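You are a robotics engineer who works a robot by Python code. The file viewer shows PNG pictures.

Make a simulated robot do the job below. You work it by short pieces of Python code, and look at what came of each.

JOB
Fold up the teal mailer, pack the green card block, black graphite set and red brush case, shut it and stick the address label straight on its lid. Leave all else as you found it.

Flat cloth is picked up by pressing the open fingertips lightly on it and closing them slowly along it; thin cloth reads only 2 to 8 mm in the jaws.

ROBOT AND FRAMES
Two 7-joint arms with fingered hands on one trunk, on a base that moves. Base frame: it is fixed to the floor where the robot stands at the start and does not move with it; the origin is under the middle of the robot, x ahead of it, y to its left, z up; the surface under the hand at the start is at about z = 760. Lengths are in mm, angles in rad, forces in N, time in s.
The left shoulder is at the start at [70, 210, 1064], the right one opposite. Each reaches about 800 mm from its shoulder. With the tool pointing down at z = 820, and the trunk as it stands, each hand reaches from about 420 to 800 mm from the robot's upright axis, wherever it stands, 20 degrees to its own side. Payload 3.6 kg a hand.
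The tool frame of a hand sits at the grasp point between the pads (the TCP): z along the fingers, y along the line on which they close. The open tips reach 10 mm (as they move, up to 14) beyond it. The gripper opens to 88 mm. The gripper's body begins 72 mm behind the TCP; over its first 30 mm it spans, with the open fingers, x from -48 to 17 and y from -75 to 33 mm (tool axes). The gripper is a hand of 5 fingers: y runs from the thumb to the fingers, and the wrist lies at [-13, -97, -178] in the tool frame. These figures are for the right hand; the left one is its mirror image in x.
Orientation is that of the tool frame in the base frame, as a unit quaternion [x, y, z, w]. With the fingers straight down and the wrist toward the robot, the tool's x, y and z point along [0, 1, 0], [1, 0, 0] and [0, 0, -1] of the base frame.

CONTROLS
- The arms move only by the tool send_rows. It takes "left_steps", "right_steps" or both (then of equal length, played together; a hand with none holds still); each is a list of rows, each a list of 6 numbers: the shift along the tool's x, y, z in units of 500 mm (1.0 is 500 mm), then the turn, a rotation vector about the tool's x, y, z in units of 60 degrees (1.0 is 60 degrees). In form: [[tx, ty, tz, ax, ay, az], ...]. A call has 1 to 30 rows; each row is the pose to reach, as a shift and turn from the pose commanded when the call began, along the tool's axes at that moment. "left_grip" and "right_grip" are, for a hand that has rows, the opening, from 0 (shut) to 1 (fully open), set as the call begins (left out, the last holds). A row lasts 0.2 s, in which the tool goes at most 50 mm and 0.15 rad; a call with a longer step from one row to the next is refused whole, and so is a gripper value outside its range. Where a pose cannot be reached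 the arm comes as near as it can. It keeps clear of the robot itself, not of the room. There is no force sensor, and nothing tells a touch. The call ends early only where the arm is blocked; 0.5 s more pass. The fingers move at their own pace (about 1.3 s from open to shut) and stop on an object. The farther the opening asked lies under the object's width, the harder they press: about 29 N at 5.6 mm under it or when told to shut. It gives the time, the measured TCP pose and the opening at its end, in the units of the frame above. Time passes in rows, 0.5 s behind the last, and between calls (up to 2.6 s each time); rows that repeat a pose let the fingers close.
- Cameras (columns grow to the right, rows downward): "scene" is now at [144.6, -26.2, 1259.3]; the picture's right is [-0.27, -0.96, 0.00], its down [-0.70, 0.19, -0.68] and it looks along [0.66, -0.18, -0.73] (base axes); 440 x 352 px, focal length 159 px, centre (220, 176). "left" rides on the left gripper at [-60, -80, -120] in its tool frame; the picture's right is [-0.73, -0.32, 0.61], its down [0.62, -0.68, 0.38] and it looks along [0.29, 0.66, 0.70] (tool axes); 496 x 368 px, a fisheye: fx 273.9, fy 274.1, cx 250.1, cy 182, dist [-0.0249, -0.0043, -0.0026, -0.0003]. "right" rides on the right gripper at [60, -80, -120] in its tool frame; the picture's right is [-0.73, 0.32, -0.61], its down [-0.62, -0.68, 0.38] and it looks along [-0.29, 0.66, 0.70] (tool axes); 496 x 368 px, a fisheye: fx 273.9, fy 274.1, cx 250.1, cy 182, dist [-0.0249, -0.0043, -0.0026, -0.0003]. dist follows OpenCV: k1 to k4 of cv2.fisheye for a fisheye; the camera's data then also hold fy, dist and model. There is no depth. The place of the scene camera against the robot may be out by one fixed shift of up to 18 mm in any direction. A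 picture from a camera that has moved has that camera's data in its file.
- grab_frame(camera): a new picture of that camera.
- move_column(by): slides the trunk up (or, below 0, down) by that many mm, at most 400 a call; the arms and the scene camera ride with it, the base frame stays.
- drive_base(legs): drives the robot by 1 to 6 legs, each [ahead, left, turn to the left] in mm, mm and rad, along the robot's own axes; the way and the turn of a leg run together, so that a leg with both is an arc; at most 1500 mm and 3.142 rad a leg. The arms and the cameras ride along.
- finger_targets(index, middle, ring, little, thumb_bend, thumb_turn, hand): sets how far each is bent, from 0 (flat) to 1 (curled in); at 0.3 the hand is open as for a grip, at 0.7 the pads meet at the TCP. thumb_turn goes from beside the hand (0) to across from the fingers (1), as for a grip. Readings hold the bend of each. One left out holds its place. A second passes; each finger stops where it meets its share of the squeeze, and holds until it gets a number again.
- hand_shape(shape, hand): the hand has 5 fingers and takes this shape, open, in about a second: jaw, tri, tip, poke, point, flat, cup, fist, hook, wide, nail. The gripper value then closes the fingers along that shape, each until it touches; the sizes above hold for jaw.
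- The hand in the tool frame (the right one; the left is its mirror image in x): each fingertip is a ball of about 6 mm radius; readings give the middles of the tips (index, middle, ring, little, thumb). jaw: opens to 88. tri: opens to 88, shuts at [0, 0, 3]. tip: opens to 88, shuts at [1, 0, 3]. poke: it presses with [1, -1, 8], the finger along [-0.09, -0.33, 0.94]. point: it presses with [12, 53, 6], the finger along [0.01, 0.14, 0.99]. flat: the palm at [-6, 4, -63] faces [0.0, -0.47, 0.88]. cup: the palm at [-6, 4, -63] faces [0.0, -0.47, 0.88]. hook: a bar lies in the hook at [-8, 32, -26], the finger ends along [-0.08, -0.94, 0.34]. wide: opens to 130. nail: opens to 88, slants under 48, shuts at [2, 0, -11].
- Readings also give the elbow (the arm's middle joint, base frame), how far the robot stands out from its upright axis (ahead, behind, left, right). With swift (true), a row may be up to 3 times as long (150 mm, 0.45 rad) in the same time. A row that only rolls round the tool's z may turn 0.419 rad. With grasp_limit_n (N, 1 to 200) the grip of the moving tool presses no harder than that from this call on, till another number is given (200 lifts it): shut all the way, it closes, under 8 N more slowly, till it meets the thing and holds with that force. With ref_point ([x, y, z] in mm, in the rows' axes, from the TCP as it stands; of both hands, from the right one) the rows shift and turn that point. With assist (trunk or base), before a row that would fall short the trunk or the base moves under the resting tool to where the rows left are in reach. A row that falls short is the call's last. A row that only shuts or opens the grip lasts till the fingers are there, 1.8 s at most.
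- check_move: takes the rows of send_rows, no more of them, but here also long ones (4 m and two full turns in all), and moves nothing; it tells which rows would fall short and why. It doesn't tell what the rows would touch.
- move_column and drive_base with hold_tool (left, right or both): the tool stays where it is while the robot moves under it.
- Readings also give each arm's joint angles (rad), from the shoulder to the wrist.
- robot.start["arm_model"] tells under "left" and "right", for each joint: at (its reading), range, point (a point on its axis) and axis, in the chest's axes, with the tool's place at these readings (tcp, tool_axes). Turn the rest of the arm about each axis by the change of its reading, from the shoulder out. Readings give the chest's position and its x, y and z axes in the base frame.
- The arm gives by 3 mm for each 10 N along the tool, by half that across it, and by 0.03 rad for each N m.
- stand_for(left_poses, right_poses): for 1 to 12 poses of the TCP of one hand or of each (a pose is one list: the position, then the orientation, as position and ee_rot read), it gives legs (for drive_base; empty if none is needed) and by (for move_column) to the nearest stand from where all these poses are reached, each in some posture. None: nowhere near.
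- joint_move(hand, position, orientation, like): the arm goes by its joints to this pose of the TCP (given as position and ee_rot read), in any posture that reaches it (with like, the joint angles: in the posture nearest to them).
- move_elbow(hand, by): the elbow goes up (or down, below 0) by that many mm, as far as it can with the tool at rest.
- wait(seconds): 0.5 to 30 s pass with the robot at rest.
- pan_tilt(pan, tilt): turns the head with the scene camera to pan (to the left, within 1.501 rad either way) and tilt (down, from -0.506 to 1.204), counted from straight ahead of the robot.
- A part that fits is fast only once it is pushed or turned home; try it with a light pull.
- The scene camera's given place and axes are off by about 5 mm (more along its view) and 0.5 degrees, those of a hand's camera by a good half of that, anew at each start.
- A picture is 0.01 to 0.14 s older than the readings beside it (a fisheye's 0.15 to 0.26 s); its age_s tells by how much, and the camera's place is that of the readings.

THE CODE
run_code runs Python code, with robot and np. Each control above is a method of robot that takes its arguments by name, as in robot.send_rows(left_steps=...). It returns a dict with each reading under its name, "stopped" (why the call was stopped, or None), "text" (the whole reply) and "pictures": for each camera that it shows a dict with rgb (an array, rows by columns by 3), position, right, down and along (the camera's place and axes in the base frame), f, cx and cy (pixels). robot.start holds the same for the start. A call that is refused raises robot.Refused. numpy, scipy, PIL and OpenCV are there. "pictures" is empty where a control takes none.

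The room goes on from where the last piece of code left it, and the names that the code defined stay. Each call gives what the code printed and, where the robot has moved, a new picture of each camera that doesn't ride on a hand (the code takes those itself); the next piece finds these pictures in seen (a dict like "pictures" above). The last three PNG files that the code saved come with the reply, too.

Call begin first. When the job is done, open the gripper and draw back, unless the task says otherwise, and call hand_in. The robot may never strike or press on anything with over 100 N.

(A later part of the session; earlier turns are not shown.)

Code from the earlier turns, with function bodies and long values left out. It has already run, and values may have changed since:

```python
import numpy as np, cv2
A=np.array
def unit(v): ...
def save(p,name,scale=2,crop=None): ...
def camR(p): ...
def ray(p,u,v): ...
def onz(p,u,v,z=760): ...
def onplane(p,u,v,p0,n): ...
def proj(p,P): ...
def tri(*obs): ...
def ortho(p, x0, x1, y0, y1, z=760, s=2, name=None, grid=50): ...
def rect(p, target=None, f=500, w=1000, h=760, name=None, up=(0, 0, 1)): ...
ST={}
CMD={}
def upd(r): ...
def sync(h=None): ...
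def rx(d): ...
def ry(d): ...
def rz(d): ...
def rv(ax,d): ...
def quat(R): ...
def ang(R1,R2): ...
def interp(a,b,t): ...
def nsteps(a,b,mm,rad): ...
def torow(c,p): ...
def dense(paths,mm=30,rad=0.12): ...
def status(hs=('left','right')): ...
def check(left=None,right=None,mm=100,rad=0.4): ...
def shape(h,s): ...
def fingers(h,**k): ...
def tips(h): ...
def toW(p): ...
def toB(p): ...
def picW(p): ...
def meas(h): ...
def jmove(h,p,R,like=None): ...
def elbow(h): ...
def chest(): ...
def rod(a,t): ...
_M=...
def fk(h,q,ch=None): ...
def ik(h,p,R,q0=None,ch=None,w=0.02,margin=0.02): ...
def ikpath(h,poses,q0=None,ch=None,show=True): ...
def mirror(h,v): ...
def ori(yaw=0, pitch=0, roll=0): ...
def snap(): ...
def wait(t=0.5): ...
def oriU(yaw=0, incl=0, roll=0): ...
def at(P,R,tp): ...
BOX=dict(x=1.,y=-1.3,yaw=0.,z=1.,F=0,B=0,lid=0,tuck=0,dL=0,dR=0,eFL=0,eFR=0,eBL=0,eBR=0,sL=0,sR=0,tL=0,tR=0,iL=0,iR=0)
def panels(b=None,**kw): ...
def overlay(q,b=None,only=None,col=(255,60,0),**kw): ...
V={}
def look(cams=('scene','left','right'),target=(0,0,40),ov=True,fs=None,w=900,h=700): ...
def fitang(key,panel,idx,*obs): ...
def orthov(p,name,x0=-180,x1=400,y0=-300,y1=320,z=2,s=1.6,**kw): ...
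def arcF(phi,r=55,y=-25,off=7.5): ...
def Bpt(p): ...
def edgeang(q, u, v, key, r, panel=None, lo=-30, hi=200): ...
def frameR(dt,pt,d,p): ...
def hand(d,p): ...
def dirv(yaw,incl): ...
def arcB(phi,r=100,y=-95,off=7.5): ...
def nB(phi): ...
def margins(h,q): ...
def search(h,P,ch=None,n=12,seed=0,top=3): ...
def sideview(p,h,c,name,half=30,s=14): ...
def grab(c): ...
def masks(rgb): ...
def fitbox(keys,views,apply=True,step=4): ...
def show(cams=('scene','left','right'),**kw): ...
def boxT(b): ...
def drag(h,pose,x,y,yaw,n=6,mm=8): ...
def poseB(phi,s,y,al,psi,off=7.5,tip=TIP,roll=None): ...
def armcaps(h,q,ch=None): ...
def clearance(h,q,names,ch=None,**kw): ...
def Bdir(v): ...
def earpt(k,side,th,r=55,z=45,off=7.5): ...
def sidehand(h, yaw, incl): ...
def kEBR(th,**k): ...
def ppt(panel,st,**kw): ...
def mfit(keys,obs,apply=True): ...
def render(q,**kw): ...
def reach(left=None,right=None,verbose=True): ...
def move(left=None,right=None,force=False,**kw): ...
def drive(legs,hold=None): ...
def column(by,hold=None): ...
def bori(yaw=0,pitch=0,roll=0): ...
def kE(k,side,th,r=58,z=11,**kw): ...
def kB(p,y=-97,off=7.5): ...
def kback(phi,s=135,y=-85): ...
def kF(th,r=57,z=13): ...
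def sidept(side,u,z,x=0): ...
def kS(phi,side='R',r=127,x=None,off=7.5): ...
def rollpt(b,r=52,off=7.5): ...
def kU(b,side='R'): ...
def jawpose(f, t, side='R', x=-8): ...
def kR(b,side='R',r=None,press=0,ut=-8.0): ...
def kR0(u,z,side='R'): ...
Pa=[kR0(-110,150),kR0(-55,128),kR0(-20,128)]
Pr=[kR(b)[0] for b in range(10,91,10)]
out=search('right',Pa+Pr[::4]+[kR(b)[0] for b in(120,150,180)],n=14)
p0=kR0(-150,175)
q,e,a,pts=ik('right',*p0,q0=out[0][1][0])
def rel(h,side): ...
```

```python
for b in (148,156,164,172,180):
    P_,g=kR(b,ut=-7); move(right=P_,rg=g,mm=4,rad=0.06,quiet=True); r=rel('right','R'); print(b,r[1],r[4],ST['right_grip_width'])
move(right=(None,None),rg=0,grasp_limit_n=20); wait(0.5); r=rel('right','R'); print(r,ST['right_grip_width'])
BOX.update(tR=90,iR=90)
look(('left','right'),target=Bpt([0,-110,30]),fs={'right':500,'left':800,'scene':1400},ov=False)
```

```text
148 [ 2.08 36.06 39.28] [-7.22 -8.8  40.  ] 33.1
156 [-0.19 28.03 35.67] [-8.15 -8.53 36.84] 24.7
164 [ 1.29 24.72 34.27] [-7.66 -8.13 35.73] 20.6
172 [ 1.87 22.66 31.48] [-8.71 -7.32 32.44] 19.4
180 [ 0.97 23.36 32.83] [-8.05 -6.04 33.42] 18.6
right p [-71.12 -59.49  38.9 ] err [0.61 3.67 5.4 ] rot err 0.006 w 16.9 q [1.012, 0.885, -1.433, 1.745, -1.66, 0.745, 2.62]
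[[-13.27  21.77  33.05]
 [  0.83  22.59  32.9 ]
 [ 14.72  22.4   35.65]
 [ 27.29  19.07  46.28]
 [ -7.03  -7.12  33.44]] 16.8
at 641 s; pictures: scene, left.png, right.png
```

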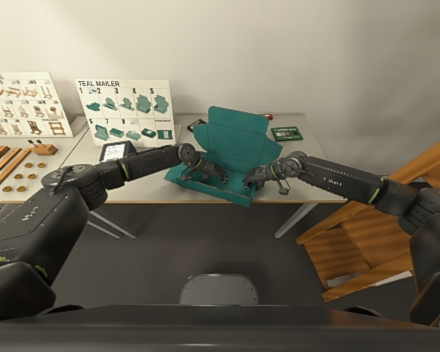

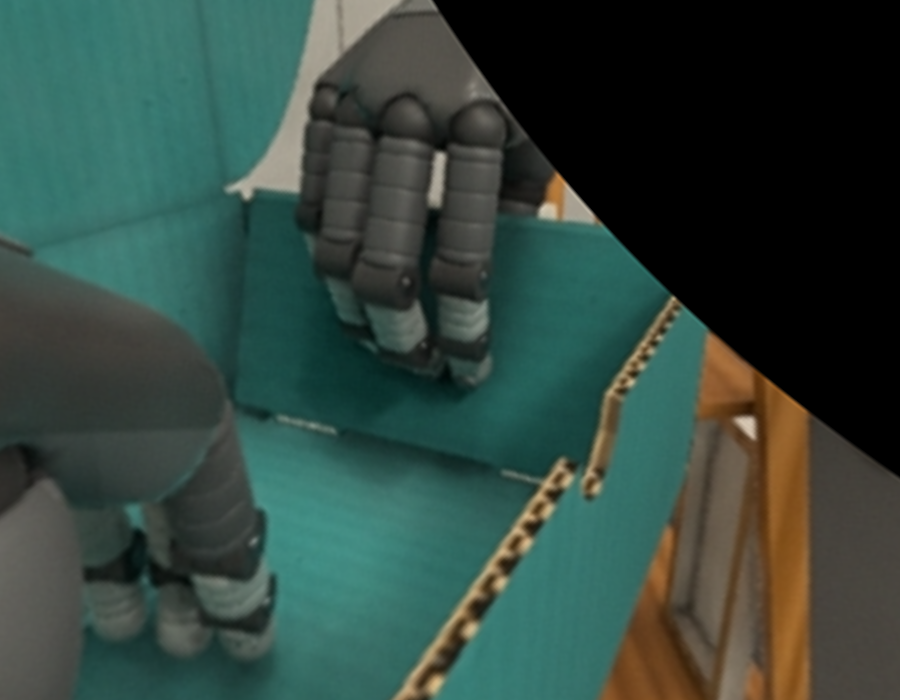

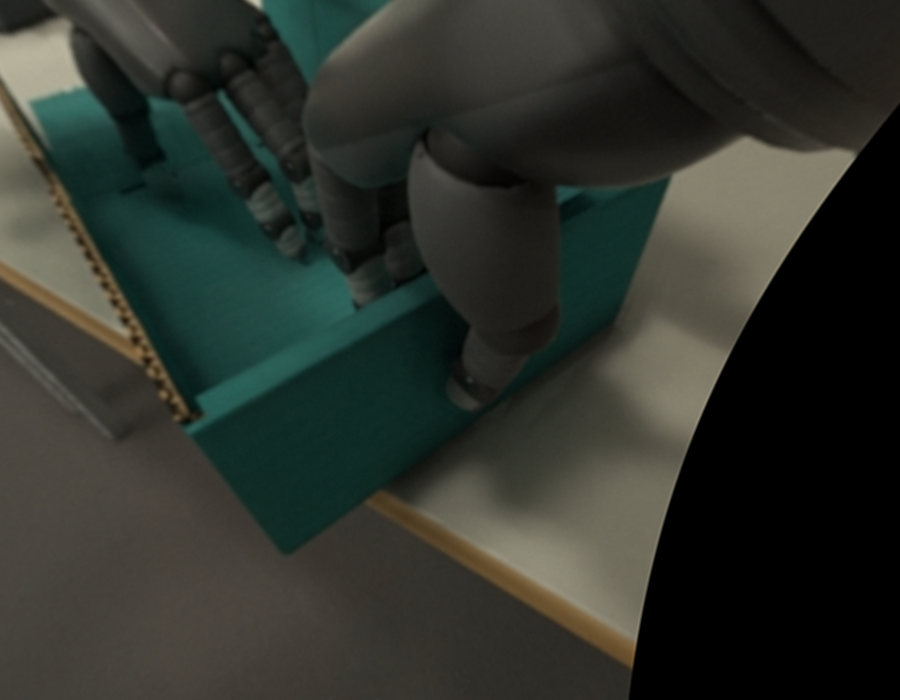

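```python
print((onz(V['left'],410,452,5.5)-Bpt([0,-119,0]))@rz(BOX['yaw']),(onz(V['left'],305,427,4.5)-Bpt([0,-119,0]))@rz(BOX['yaw']))
move(right=(None,None),rg=0.26); 
R=bori(90,0); Pq=(sidept('R',6,40,-8),R)
move(right=Pq,mm=3); r=rel('right','R'); print(r[1],r[4],ST['right_grip_width'])
move(right=(sidept('R',4.5,40,-8),R),rg=0,grasp_limit_n=35); wait(0.8); r=rel('right','R'); print(r[1],r[4],ST['right_grip_width'])
look(('left','right'),target=Bpt([0,-110,30]),fs={'right':500,'left':800,'scene':1400},ov=False)
```

```text
[ 3.92 29.95  2.5 ] [44.59 28.53  1.5 ]
right p [-71.36 -62.79  35.4 ] err [0.37 0.37 1.9 ] rot err 0.002 w 23.7 q [1.011, 0.885, -1.435, 1.744, -1.665, 0.744, 2.621]
right p [-70.46 -61.4   43.2 ] err [ 0.43 -0.59  0.2 ] rot err 0.005 w 24.1 q [1.023, 0.888, -1.429, 1.759, -1.669, 0.761, 2.646]
[ 2.18 22.54 37.67] [ -7.77 -11.22  37.83] 24.1
right p [-71.72 -61.73  43.2 ] err [-0.33  0.49  0.2 ] rot err 0.002 w 17.9 q [1.021, 0.894, -1.428, 1.759, -1.662, 0.761, 2.634]
[ 1.73 18.05 38.72] [-8.63 -7.26 38.58] 14.3
at 652 s; pictures: scene, left.png, right.png
```

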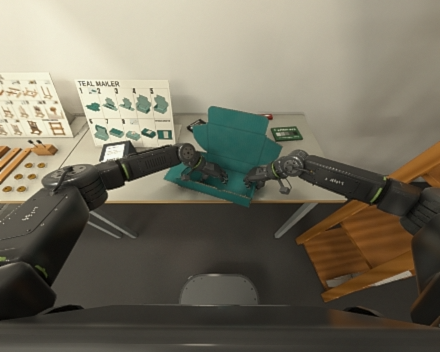

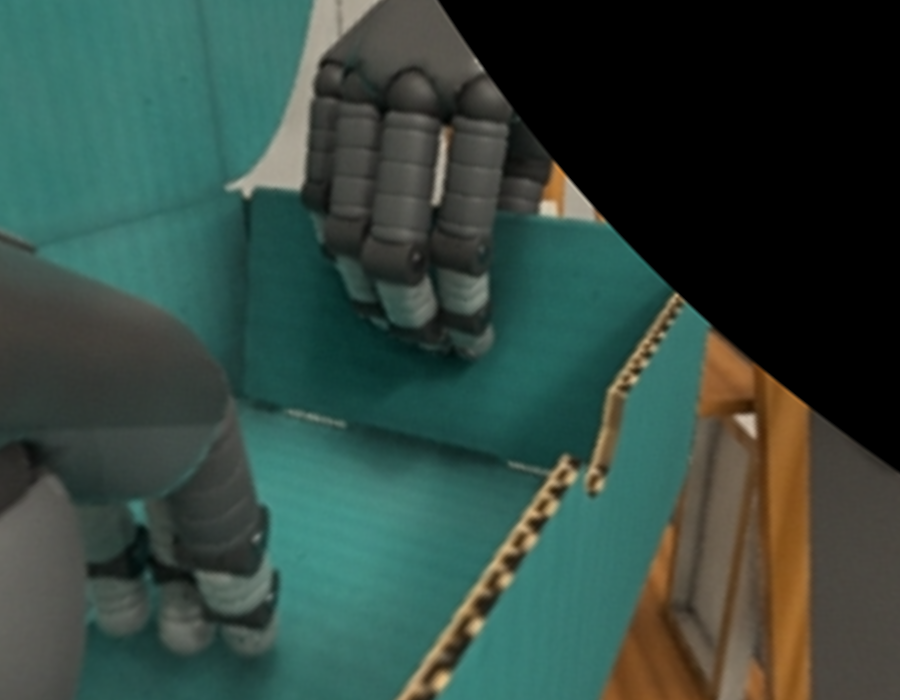

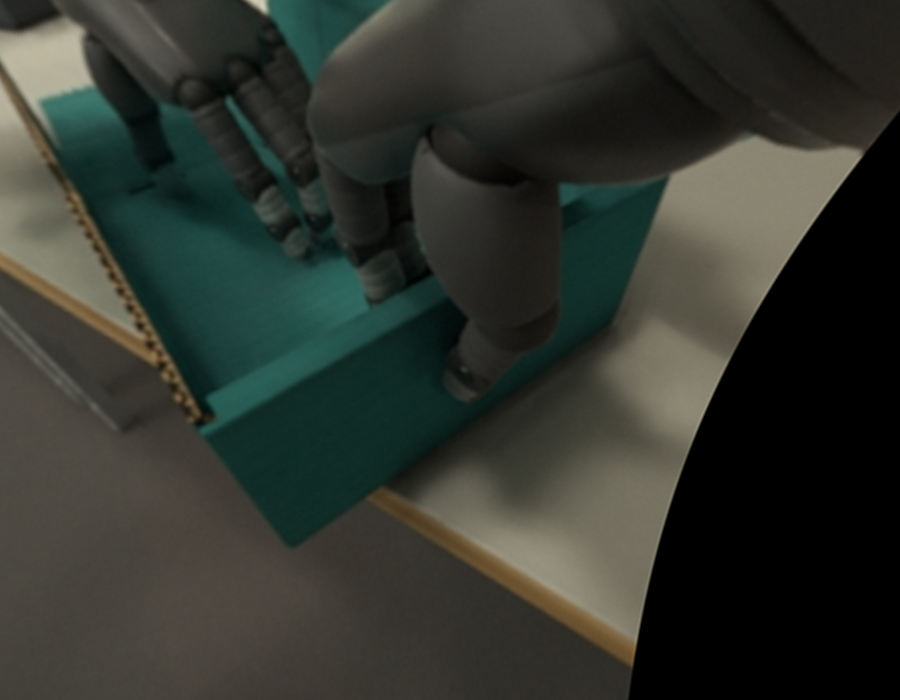

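```python
print((onz(V['left'],410,442,5.5)-Bpt([0,-119,0]))@rz(BOX['yaw']))
for pt in (5,10,15):
    move(right=(sidept('R',3.5,39,-8),bori(90,pt)),rad=0.03,quiet=True); wait(0.5); r=rel('right','R'); print(pt,r[1],r[4],ST['right_grip_width'],meas('right')[0]-CMD['right'][0])
look(('left','right'),target=Bpt([0,-110,30]),fs={'right':500,'left':800,'scene':1400},ov=False)
```

```text
[ 6.88 24.5   2.5 ]
5 [ 3.13 13.37 39.71] [-6.76 -7.79 38.92] 13.3 [-0.1  -2.39  1.4 ]
10 [ 1.3  11.44 37.72] [-7.56 -6.62 35.52] 11.3 [-0.87 -2.08 -0.8 ]
15 [ 2.26  9.65 40.32] [-7.07 -7.15 37.67] 7.5 [-0.47 -2.84  1.2 ]
at 664 s; pictures: scene, left.png, right.png
```

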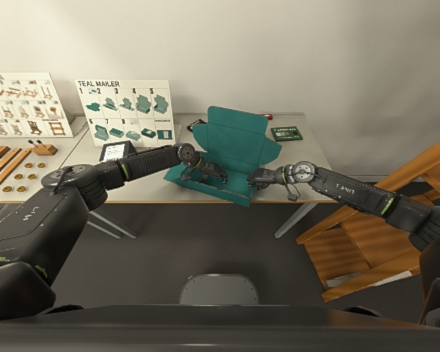

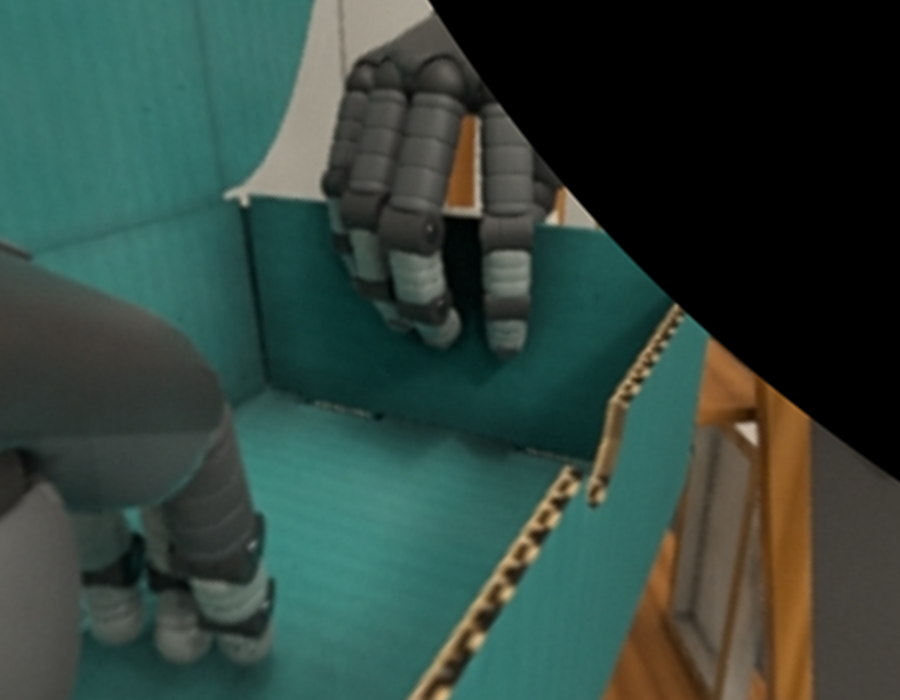

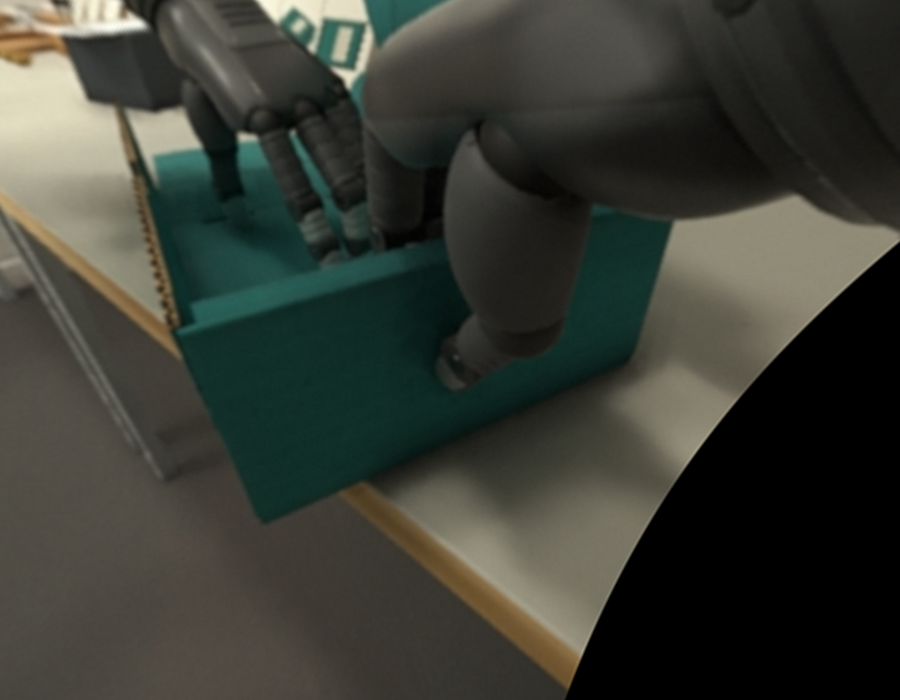

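```python
import glob,os
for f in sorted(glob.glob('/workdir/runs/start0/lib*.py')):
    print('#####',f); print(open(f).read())
status()
print(BOX)
```

```text
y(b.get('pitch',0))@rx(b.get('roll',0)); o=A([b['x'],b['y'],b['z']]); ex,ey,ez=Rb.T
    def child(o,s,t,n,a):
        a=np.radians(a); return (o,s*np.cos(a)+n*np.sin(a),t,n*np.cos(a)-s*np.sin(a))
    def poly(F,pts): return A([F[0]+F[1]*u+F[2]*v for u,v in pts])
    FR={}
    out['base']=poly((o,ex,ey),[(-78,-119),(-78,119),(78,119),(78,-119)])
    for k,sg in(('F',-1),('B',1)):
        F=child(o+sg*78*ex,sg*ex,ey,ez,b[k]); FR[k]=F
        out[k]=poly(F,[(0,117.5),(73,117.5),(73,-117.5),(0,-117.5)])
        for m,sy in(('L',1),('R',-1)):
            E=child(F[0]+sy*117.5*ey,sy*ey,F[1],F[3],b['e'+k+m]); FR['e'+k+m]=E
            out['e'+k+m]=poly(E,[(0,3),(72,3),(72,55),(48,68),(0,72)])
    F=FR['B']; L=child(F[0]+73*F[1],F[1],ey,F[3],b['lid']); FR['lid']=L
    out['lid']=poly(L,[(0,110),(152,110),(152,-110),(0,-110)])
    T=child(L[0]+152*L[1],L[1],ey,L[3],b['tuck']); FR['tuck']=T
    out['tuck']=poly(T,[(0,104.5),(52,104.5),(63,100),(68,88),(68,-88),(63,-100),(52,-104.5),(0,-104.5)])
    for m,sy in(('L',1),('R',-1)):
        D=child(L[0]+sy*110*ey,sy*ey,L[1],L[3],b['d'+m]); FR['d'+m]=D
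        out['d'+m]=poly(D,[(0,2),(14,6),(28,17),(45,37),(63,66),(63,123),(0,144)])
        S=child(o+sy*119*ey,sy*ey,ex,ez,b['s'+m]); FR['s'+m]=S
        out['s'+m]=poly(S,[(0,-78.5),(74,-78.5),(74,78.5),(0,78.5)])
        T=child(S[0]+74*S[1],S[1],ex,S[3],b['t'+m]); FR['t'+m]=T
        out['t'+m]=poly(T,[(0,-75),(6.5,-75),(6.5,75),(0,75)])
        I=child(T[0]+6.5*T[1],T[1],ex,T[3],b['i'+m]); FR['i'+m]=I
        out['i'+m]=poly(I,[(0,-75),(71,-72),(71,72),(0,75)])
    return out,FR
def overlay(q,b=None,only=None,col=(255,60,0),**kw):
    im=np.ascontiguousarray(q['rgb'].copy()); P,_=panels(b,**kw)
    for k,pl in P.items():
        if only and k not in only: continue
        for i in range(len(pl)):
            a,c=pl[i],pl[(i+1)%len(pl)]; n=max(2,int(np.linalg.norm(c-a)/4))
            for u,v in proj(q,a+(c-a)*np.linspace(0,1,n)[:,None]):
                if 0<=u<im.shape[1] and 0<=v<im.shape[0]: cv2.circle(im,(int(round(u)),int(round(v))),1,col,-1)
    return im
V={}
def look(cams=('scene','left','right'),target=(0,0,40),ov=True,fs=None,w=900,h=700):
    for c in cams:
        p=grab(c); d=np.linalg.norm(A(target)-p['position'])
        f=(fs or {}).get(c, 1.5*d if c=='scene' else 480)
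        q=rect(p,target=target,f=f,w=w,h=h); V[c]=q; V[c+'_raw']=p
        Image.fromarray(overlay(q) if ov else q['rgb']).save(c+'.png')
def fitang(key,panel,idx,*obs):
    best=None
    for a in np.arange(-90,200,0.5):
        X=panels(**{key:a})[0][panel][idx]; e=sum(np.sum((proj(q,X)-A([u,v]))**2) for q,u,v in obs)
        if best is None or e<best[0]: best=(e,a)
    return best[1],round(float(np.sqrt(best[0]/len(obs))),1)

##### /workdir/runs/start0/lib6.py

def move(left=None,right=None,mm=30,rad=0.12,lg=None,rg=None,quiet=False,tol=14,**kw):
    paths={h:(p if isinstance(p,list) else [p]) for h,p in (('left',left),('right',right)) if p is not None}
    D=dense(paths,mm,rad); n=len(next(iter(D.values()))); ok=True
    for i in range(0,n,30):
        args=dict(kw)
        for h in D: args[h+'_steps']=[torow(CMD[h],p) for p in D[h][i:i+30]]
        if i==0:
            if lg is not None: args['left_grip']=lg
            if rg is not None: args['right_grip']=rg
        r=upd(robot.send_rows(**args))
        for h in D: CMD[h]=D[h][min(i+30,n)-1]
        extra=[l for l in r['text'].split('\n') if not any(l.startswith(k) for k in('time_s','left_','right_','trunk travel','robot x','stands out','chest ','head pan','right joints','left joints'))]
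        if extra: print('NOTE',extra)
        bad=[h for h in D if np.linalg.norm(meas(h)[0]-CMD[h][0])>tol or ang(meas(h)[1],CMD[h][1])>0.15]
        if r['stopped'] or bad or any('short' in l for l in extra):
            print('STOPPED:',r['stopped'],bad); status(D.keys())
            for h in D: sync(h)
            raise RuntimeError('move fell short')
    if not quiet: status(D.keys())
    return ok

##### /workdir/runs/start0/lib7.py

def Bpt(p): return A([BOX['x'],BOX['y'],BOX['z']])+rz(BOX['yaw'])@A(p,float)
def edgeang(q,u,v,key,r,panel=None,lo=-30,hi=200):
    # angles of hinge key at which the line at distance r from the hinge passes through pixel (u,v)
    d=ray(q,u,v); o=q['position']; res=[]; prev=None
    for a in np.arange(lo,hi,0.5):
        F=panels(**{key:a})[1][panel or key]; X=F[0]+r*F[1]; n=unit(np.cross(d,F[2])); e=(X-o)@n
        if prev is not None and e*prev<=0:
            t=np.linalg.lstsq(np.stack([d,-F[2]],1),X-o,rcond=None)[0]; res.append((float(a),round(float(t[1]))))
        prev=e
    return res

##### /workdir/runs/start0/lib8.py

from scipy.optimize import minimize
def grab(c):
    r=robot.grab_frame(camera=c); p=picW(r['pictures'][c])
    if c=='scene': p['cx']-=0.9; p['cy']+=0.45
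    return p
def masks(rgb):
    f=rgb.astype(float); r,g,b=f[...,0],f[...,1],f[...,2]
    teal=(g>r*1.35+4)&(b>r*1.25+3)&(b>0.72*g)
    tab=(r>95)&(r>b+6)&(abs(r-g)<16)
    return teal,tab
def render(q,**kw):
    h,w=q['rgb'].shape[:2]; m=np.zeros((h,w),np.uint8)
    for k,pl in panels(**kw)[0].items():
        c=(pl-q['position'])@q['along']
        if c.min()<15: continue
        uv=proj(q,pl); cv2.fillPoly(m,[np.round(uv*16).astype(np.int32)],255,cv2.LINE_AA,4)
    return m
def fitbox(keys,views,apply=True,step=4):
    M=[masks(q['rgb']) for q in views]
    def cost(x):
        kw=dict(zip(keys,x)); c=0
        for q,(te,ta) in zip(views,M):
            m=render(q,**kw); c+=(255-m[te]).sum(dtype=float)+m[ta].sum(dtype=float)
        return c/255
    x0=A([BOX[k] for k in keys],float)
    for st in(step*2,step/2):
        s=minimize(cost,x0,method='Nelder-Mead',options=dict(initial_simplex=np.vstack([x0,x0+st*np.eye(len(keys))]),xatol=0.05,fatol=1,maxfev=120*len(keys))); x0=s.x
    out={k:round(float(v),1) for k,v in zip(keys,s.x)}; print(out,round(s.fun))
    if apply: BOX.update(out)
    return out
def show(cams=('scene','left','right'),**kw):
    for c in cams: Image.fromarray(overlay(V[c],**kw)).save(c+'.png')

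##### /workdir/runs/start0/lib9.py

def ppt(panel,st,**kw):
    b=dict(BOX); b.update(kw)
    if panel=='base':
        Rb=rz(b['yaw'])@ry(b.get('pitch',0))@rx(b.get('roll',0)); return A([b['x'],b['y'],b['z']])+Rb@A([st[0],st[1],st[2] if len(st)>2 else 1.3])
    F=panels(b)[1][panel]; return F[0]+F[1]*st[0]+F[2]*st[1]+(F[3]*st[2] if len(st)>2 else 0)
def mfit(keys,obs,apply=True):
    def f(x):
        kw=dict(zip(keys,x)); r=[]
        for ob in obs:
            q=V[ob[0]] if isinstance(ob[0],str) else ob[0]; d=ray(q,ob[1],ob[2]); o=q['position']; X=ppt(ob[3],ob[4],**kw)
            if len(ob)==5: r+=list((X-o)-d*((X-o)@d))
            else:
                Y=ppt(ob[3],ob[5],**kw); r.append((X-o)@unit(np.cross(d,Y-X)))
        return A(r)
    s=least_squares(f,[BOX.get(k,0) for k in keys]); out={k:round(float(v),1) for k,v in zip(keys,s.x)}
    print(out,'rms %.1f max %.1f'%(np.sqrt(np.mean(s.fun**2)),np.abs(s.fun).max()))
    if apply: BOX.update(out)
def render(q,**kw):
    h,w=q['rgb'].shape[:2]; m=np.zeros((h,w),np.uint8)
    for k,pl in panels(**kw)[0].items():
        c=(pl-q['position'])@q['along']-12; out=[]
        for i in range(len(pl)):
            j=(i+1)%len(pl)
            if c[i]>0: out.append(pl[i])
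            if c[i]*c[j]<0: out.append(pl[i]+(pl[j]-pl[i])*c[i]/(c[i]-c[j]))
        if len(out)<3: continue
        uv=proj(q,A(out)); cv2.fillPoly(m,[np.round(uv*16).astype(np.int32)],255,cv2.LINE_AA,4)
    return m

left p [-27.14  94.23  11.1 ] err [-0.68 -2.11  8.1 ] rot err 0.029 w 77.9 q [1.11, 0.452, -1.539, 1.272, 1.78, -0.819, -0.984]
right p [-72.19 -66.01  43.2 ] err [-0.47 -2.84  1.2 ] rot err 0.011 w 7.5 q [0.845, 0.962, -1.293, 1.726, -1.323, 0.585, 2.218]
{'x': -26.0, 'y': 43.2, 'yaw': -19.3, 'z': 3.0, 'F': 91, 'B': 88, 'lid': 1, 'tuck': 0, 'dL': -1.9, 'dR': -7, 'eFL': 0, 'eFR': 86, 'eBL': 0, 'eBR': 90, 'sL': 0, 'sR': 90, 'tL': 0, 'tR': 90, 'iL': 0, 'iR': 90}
at 664 s; pictures: none, as the robot has not moved
```

```python
fs_=sorted(glob.glob('/workdir/runs/start0/lib*.py')); print([(os.path.basename(f),os.path.getsize(f)) for f in fs_])
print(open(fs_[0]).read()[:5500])
```

```text
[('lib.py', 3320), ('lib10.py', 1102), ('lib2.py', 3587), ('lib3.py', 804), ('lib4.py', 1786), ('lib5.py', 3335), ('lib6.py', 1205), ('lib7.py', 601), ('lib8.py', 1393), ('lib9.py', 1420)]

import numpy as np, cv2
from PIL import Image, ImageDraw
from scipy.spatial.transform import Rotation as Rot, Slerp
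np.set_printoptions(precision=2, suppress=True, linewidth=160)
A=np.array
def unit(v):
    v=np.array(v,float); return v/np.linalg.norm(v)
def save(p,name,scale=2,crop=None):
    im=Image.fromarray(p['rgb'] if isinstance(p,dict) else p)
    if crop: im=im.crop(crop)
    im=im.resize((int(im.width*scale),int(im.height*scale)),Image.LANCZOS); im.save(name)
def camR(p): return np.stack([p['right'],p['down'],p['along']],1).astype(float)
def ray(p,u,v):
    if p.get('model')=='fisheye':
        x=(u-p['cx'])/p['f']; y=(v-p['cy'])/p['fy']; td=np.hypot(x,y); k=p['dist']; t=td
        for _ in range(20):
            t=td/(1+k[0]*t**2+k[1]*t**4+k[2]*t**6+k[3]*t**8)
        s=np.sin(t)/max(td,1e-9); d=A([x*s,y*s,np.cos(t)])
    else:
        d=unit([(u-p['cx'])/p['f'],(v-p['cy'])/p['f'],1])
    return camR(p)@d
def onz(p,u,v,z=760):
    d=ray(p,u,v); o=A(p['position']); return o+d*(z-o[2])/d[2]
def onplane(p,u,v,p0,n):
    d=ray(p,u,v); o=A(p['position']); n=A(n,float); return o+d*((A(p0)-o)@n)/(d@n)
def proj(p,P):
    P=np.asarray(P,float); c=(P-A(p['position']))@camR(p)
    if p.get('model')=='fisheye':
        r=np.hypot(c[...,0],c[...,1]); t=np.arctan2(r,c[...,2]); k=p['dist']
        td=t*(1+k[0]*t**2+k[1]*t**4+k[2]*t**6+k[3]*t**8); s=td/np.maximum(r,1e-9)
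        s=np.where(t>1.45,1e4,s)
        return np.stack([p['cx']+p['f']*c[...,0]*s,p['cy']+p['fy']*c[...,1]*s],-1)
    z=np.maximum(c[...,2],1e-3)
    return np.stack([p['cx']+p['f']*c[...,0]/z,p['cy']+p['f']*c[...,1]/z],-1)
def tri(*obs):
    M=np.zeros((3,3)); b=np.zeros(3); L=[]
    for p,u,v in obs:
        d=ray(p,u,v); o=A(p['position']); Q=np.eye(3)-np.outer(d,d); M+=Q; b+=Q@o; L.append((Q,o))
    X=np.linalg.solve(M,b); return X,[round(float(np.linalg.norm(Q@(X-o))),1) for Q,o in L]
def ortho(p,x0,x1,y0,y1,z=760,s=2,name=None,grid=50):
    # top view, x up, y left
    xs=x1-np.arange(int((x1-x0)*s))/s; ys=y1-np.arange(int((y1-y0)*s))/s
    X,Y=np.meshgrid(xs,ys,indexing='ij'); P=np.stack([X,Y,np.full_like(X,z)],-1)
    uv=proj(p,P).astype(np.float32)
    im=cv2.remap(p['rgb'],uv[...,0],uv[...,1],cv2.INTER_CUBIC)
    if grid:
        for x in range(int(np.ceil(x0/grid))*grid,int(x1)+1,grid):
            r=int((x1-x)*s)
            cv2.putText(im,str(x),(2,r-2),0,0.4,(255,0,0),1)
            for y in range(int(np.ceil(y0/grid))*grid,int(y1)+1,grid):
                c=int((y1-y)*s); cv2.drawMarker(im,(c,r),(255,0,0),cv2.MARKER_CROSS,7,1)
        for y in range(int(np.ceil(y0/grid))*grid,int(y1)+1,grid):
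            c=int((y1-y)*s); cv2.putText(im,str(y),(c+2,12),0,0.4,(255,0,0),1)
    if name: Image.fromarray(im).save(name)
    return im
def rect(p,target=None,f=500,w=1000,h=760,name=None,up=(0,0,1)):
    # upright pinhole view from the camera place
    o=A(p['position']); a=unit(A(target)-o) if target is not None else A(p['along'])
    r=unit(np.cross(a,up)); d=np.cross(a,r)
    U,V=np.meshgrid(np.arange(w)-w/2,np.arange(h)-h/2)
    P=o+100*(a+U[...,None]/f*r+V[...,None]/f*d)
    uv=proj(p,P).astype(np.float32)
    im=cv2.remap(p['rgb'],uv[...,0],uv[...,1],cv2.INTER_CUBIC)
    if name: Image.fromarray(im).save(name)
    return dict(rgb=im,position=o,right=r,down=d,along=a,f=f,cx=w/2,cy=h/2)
at 664 s; pictures: none, as the robot has not moved
```

```python
move(right=(sidept('R',3.5,38,-8),bori(90,8)),mm=5,rad=0.04)
print(rel('right','R'))
move(right=(CMD['right'][0],CMD['right'][1]),rg=0.35); wait(0.8)
print(rel('right','R'))
look(target=Bpt([0,-100,30]),ov=False)
```

```text
right p [-71.91 -64.64  43.2 ] err [-0.18 -1.47  2.2 ] rot err 0.009 w 6.9 q [0.939, 0.942, -1.374, 1.752, -1.51, 0.646, 2.44]
[[-14.93  11.76  38.25]
 [  1.17  11.98  38.02]
 [ 16.17  10.8   42.13]
 [ 29.04  11.64  51.45]
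 [ -6.24  -5.55  38.28]]
right p [-72.09 -64.51  40.6 ] err [-0.37 -1.34 -0.4 ] rot err 0.003 w 29.4 q [0.937, 0.939, -1.374, 1.747, -1.51, 0.642, 2.443]
[[-13.01  24.08  37.67]
 [  1.29  23.26  37.69]
 [ 16.38  24.09  41.07]
 [ 26.66  24.3   51.21]
 [ -7.45 -19.41  30.97]]
at 675 s; pictures: scene, scene.png, left.png, right.png
```

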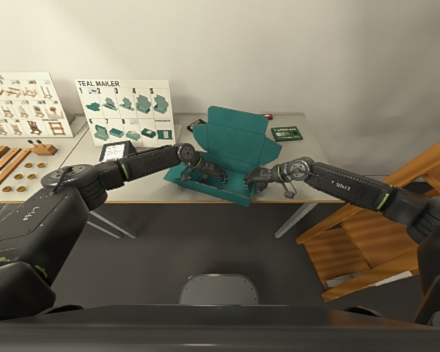

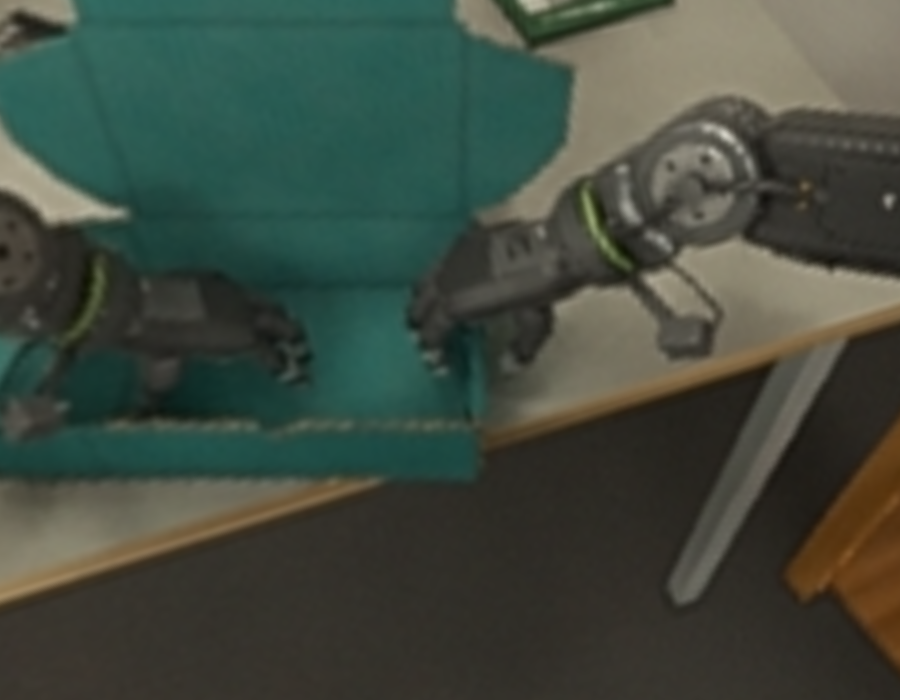

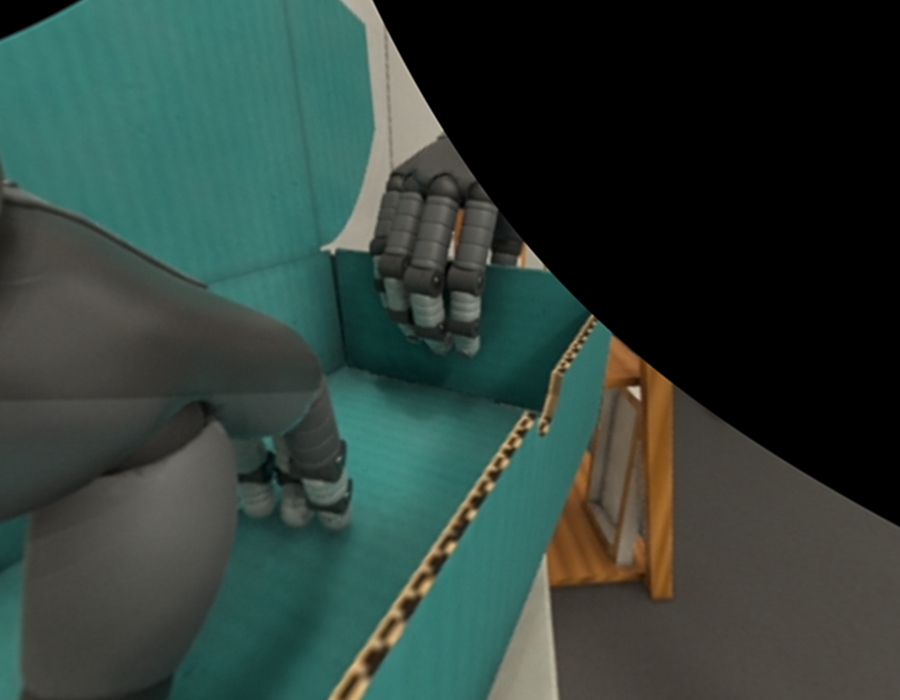

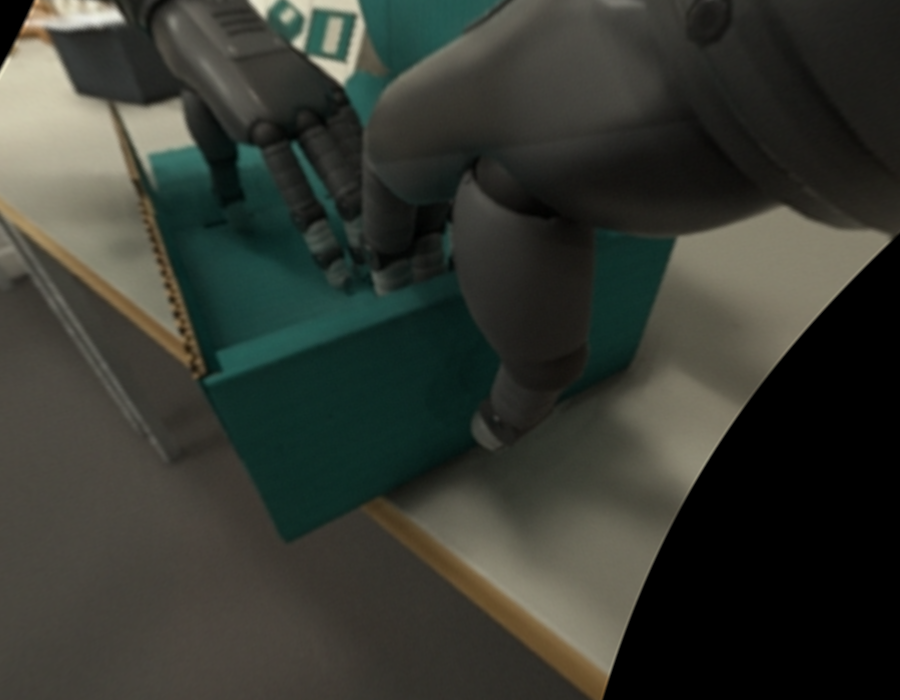

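```python
move(right=[(sidept('R',3.5,100,-12),bori(90,8)),(sidept('R',-10,125,-25),bori(80,8))],mm=20,rg=0.5)
wait(0.5)
look(target=Bpt([0,-110,20]),ov=False,fs=dict(left=900))
print(elbow('right'),elbow('left'))
```

```text
right p [-92.46 -70.46 130.1 ] err [-0.23 -0.17  2.1 ] rot err 0.005 w 42.3 q [1.087, 1.11, -1.375, 2.065, -1.752, 0.677, 2.969]
[-331.28 -400.1   331.5 ] [-219.2   387.89  276.5 ]
at 683 s; pictures: scene, scene.png, left.png, right.png
```

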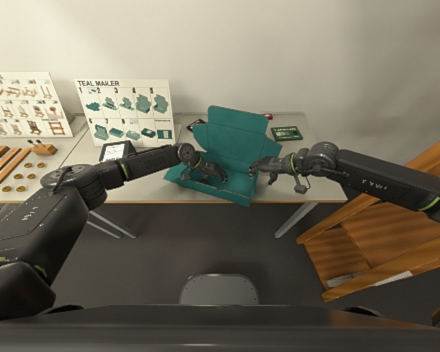

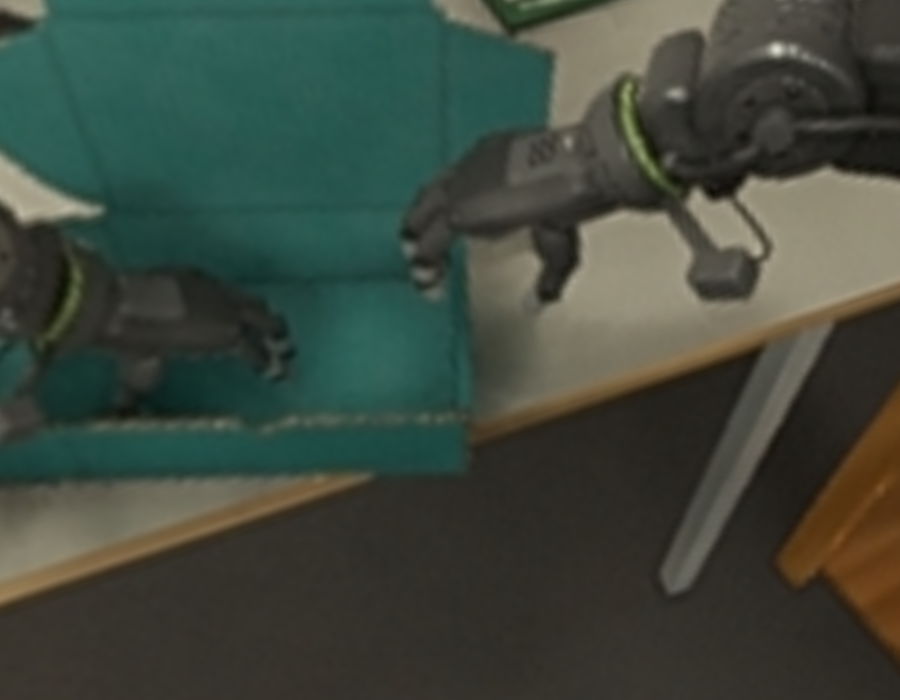

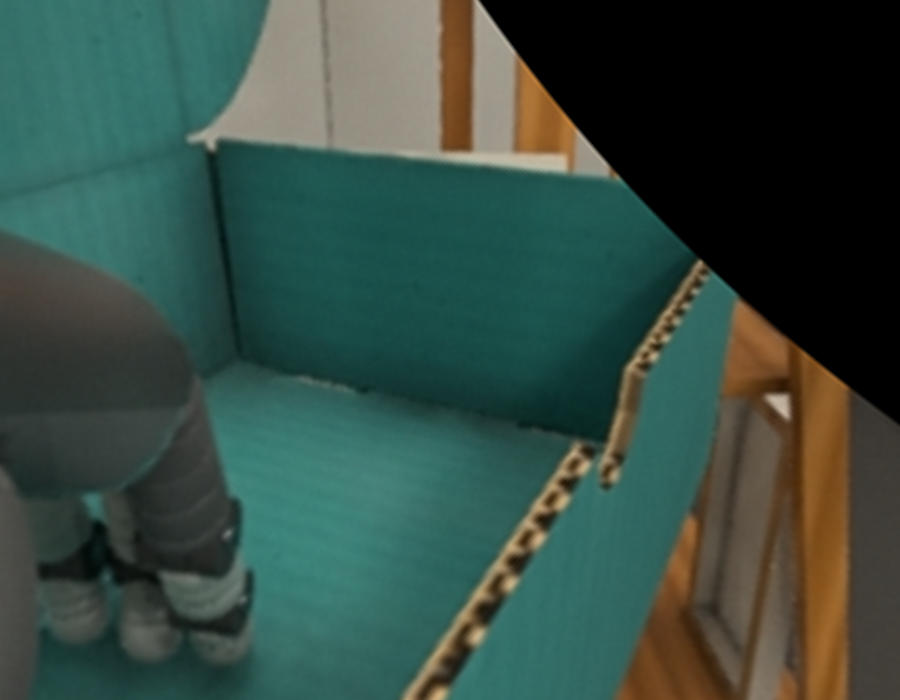

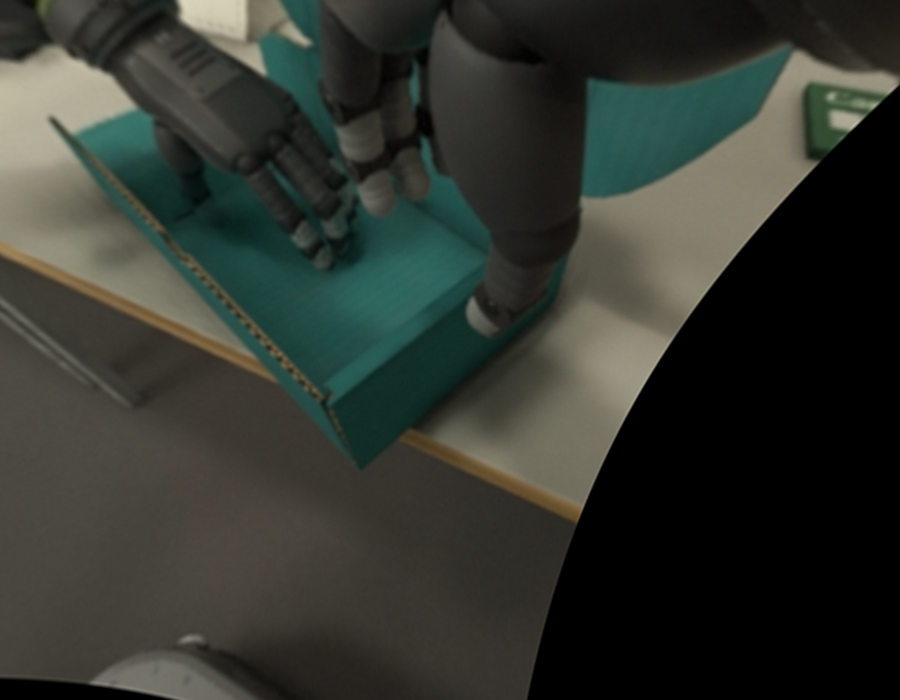

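```python
p,R=CMD['left']
move(left=[(p+A([0,0,20]),R),(p+A([0,0,125]),R),(A([-110,300,150]),ori(-65,5))],mm=25)
move(right=[(Bpt([-70,-40,135]),bori(35,0,-6)),(Bpt([-75.5,22,115]),bori(0,0,-12))],rg=0.5)
wait(0.4)
look(target=Bpt([0,0,30]),fs=dict(left=600))
fitbox(['x','y','yaw'],[V['left'],V['scene']],apply=False)
```

```text
left p [-111.4   298.51  149.5 ] err [-1.4  -1.49 -0.5 ] rot err 0.005 w 82.2 q [1.255, 1.337, -1.492, 2.049, 1.803, -0.75, -0.613]
right hand would fall short: row 2, 3, 4, 5, 6, 7, 8, 9, 10, 11 (row 2: joint 6, 7 at its end (1 is at the shoulder); short by 7.0 mm and 0.052 rad; another posture of the arm reaches the last pose; with assist the robot looks for a place from which the rows are in reach)
Traceback (most recent call last):
  File "code98", line 3, in <module>
    move(right=[(Bpt([-70,-40,135]),bori(35,0,-6)),(Bpt([-75.5,22,115]),bori(0,0,-12))],rg=0.5)
    ~~~~^^^^^^^^^^^^^^^^^^^^^^^^^^^^^^^^^^^^^^^^^^^^^^^^^^^^^^^^^^^^^^^^^^^^^^^^^^^^^^^^^^^^^^^
RuntimeError: not in reach; nothing moved
at 689 s; pictures: scene
```

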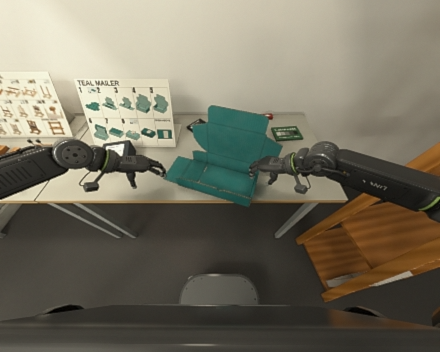

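```python
move(right=[(A([-130,-120,200]),bori(80,8))])
tgt=(A([-130,-100,200]),ori(30,0,0))
q,e,a,pts=ik('right',*tgt,q0=[1.25,1.3,-1.45,2.05,1.8,-0.75,-0.6]); print(q,e,a,pts[3])
q0=A(ST['right_joint angles'])
for t in np.linspace(0,1,9):
    P,Q,pts=fk('right',q0+(q-q0)*t); print(P.round(),pts[3].round(),pts[5].round())
print(_M['right']['rng'])
out=ikpath('right',[(Bpt([-75.5,22,115]),bori(0,0,-12)),(Bpt([-75.5,22,47]),bori(0,0,-12)),(A([-26,90,3])+rz(20)@A([-75.5,22,50]),ori(20,0,-12))],q0=q)
```

```text
right p [-128.33 -121.35  201.  ] err [ 1.67 -1.35  1.  ] rot err 0.003 w 42.3 q [1.157, 1.368, -1.262, 2.231, -1.487, 0.777, 2.843]
[ 1.43  1.22 -1.52  2.39  1.05 -1.05  0.76] 0.0020637270323543323 1.1803841679292096e-05 [-348.17 -415.98  386.09]
[-132. -121.  202.] [-395. -433.  376.] [-181. -233.  364.]
[-135.  -66.  246.] [-389. -431.  375.] [-183. -223.  366.]
[-126.  -34.  293.] [-383. -429.  376.] [-186. -213.  367.]
[-103.  -24.  330.] [-377. -427.  377.] [-188. -203.  369.]
[-75. -30. 343.] [-371. -425.  378.] [-192. -194.  371.]
[-54. -46. 328.] [-365. -423.  379.] [-195. -185.  372.]
[-52. -65. 290.] [-360. -421.  381.] [-199. -176.  374.]
[-77. -83. 242.] [-354. -418.  383.] [-203. -168.  376.]
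[-130. -100.  200.] [-348. -416.  386.] [-208. -159.  378.]
[[-1.15  2.97]
 [-0.4   2.57]
 [-2.57  2.57]
 [ 0.03  2.51]
 [-2.86  2.86]
 [-1.41  1.41]
 [-3.    3.  ]]
[-90.  89. 118.] e 0.0 a 0.00 q [ 1.95 -0.16 -2.3   1.74  1.38 -1.26  2.17] elb [-194.  -67.  496.] wr [-173.  144.  295.]
[-90.  89.  50.] e 0.0 a 0.00 q [ 1.75 -0.19 -2.36  1.63  1.24 -1.27  2.22] elb [-183.  -60.  436.] wr [-173.  144.  227.]
[-104.   85.   53.] e 0.0 a 0.00 q [ 1.66  0.12 -2.26  1.93  0.67 -1.17  1.8 ] elb [-172. -151.  413.] wr [-204.   75.  230.]
at 691 s; pictures: scene
```

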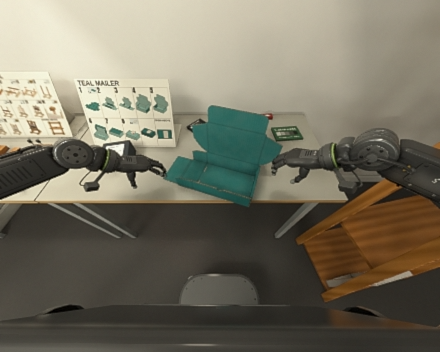

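```python
look(target=Bpt([0,0,30]),fs=dict(left=600))
fitbox(['x','y','yaw'],[V['left'],V['scene'],V['right']],apply=False)
def boxpath(p_box,R_box,b0,b1,n=8,dz=0):
    out=[]
    for t in np.linspace(0,1,n+1)[1:]:
        x,y,w=A(b0)+(A(b1)-A(b0))*t
        out.append((A([x,y,BOX['z']+dz])+rz(w)@A(p_box,float),rz(w)@R_box))
    return out
P=[(sidept('R',3.5,110,-8),bori(90,5)),(sidept('R',3.5,45,-8),bori(90,5))]+boxpath([-8,-115.5,45],ori(90,5),[BOX['x'],BOX['y'],BOX['yaw']],[-26,90,20],4)
out=ikpath('right',P+[(A([-26,90,3])+rz(20)@A([-18,-45,0]),ori(90))])
```

```text
{'x': -25.2, 'y': 43.7, 'yaw': -19.6} 11312
[-72. -63. 113.] e 0.0 a 0.00 q [ 1.14  0.98 -1.42  1.87 -1.52  0.77  2.63] elb [-301. -377.  327.] wr [ -97. -173.  282.]
[-72. -63.  48.] e 0.0 a 0.00 q [ 1.04  0.93 -1.46  1.76 -1.54  0.66  2.52] elb [-300. -366.  300.] wr [ -97. -173.  217.]
[-53. -58.  48.] e 0.0 a 0.00 q [ 1.07  0.84 -1.45  1.59 -1.32  0.79  2.2 ] elb [-279. -346.  296.] wr [ -59. -170.  217.]
[-33. -49.  48.] e 0.0 a 0.00 q [ 1.13  0.72 -1.49  1.39 -1.16  0.92  1.94] elb [-252. -318.  300.] wr [ -20. -161.  217.]
[-13. -37.  48.] e 0.0 a 0.00 q [ 1.24  0.58 -1.63  1.16 -0.96  1.04  1.67] elb [-221. -281.  314.] wr [  19. -145.  217.]
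[  6. -21.  48.] e 0.0 a 0.00 q [ 1.35  0.38 -1.84  0.87 -0.7   1.17  1.4 ] elb [-193. -226.  330.] wr [  56. -122.  217.]
[-28.  42.   3.] e 0.0 a 0.00 q [ 1.28  0.42 -1.85  1.24 -1.06  0.69  2.04] elb [-202. -237.  313.] wr [-15. -55. 181.]
at 691 s; pictures: scene.png, left.png, right.png
```

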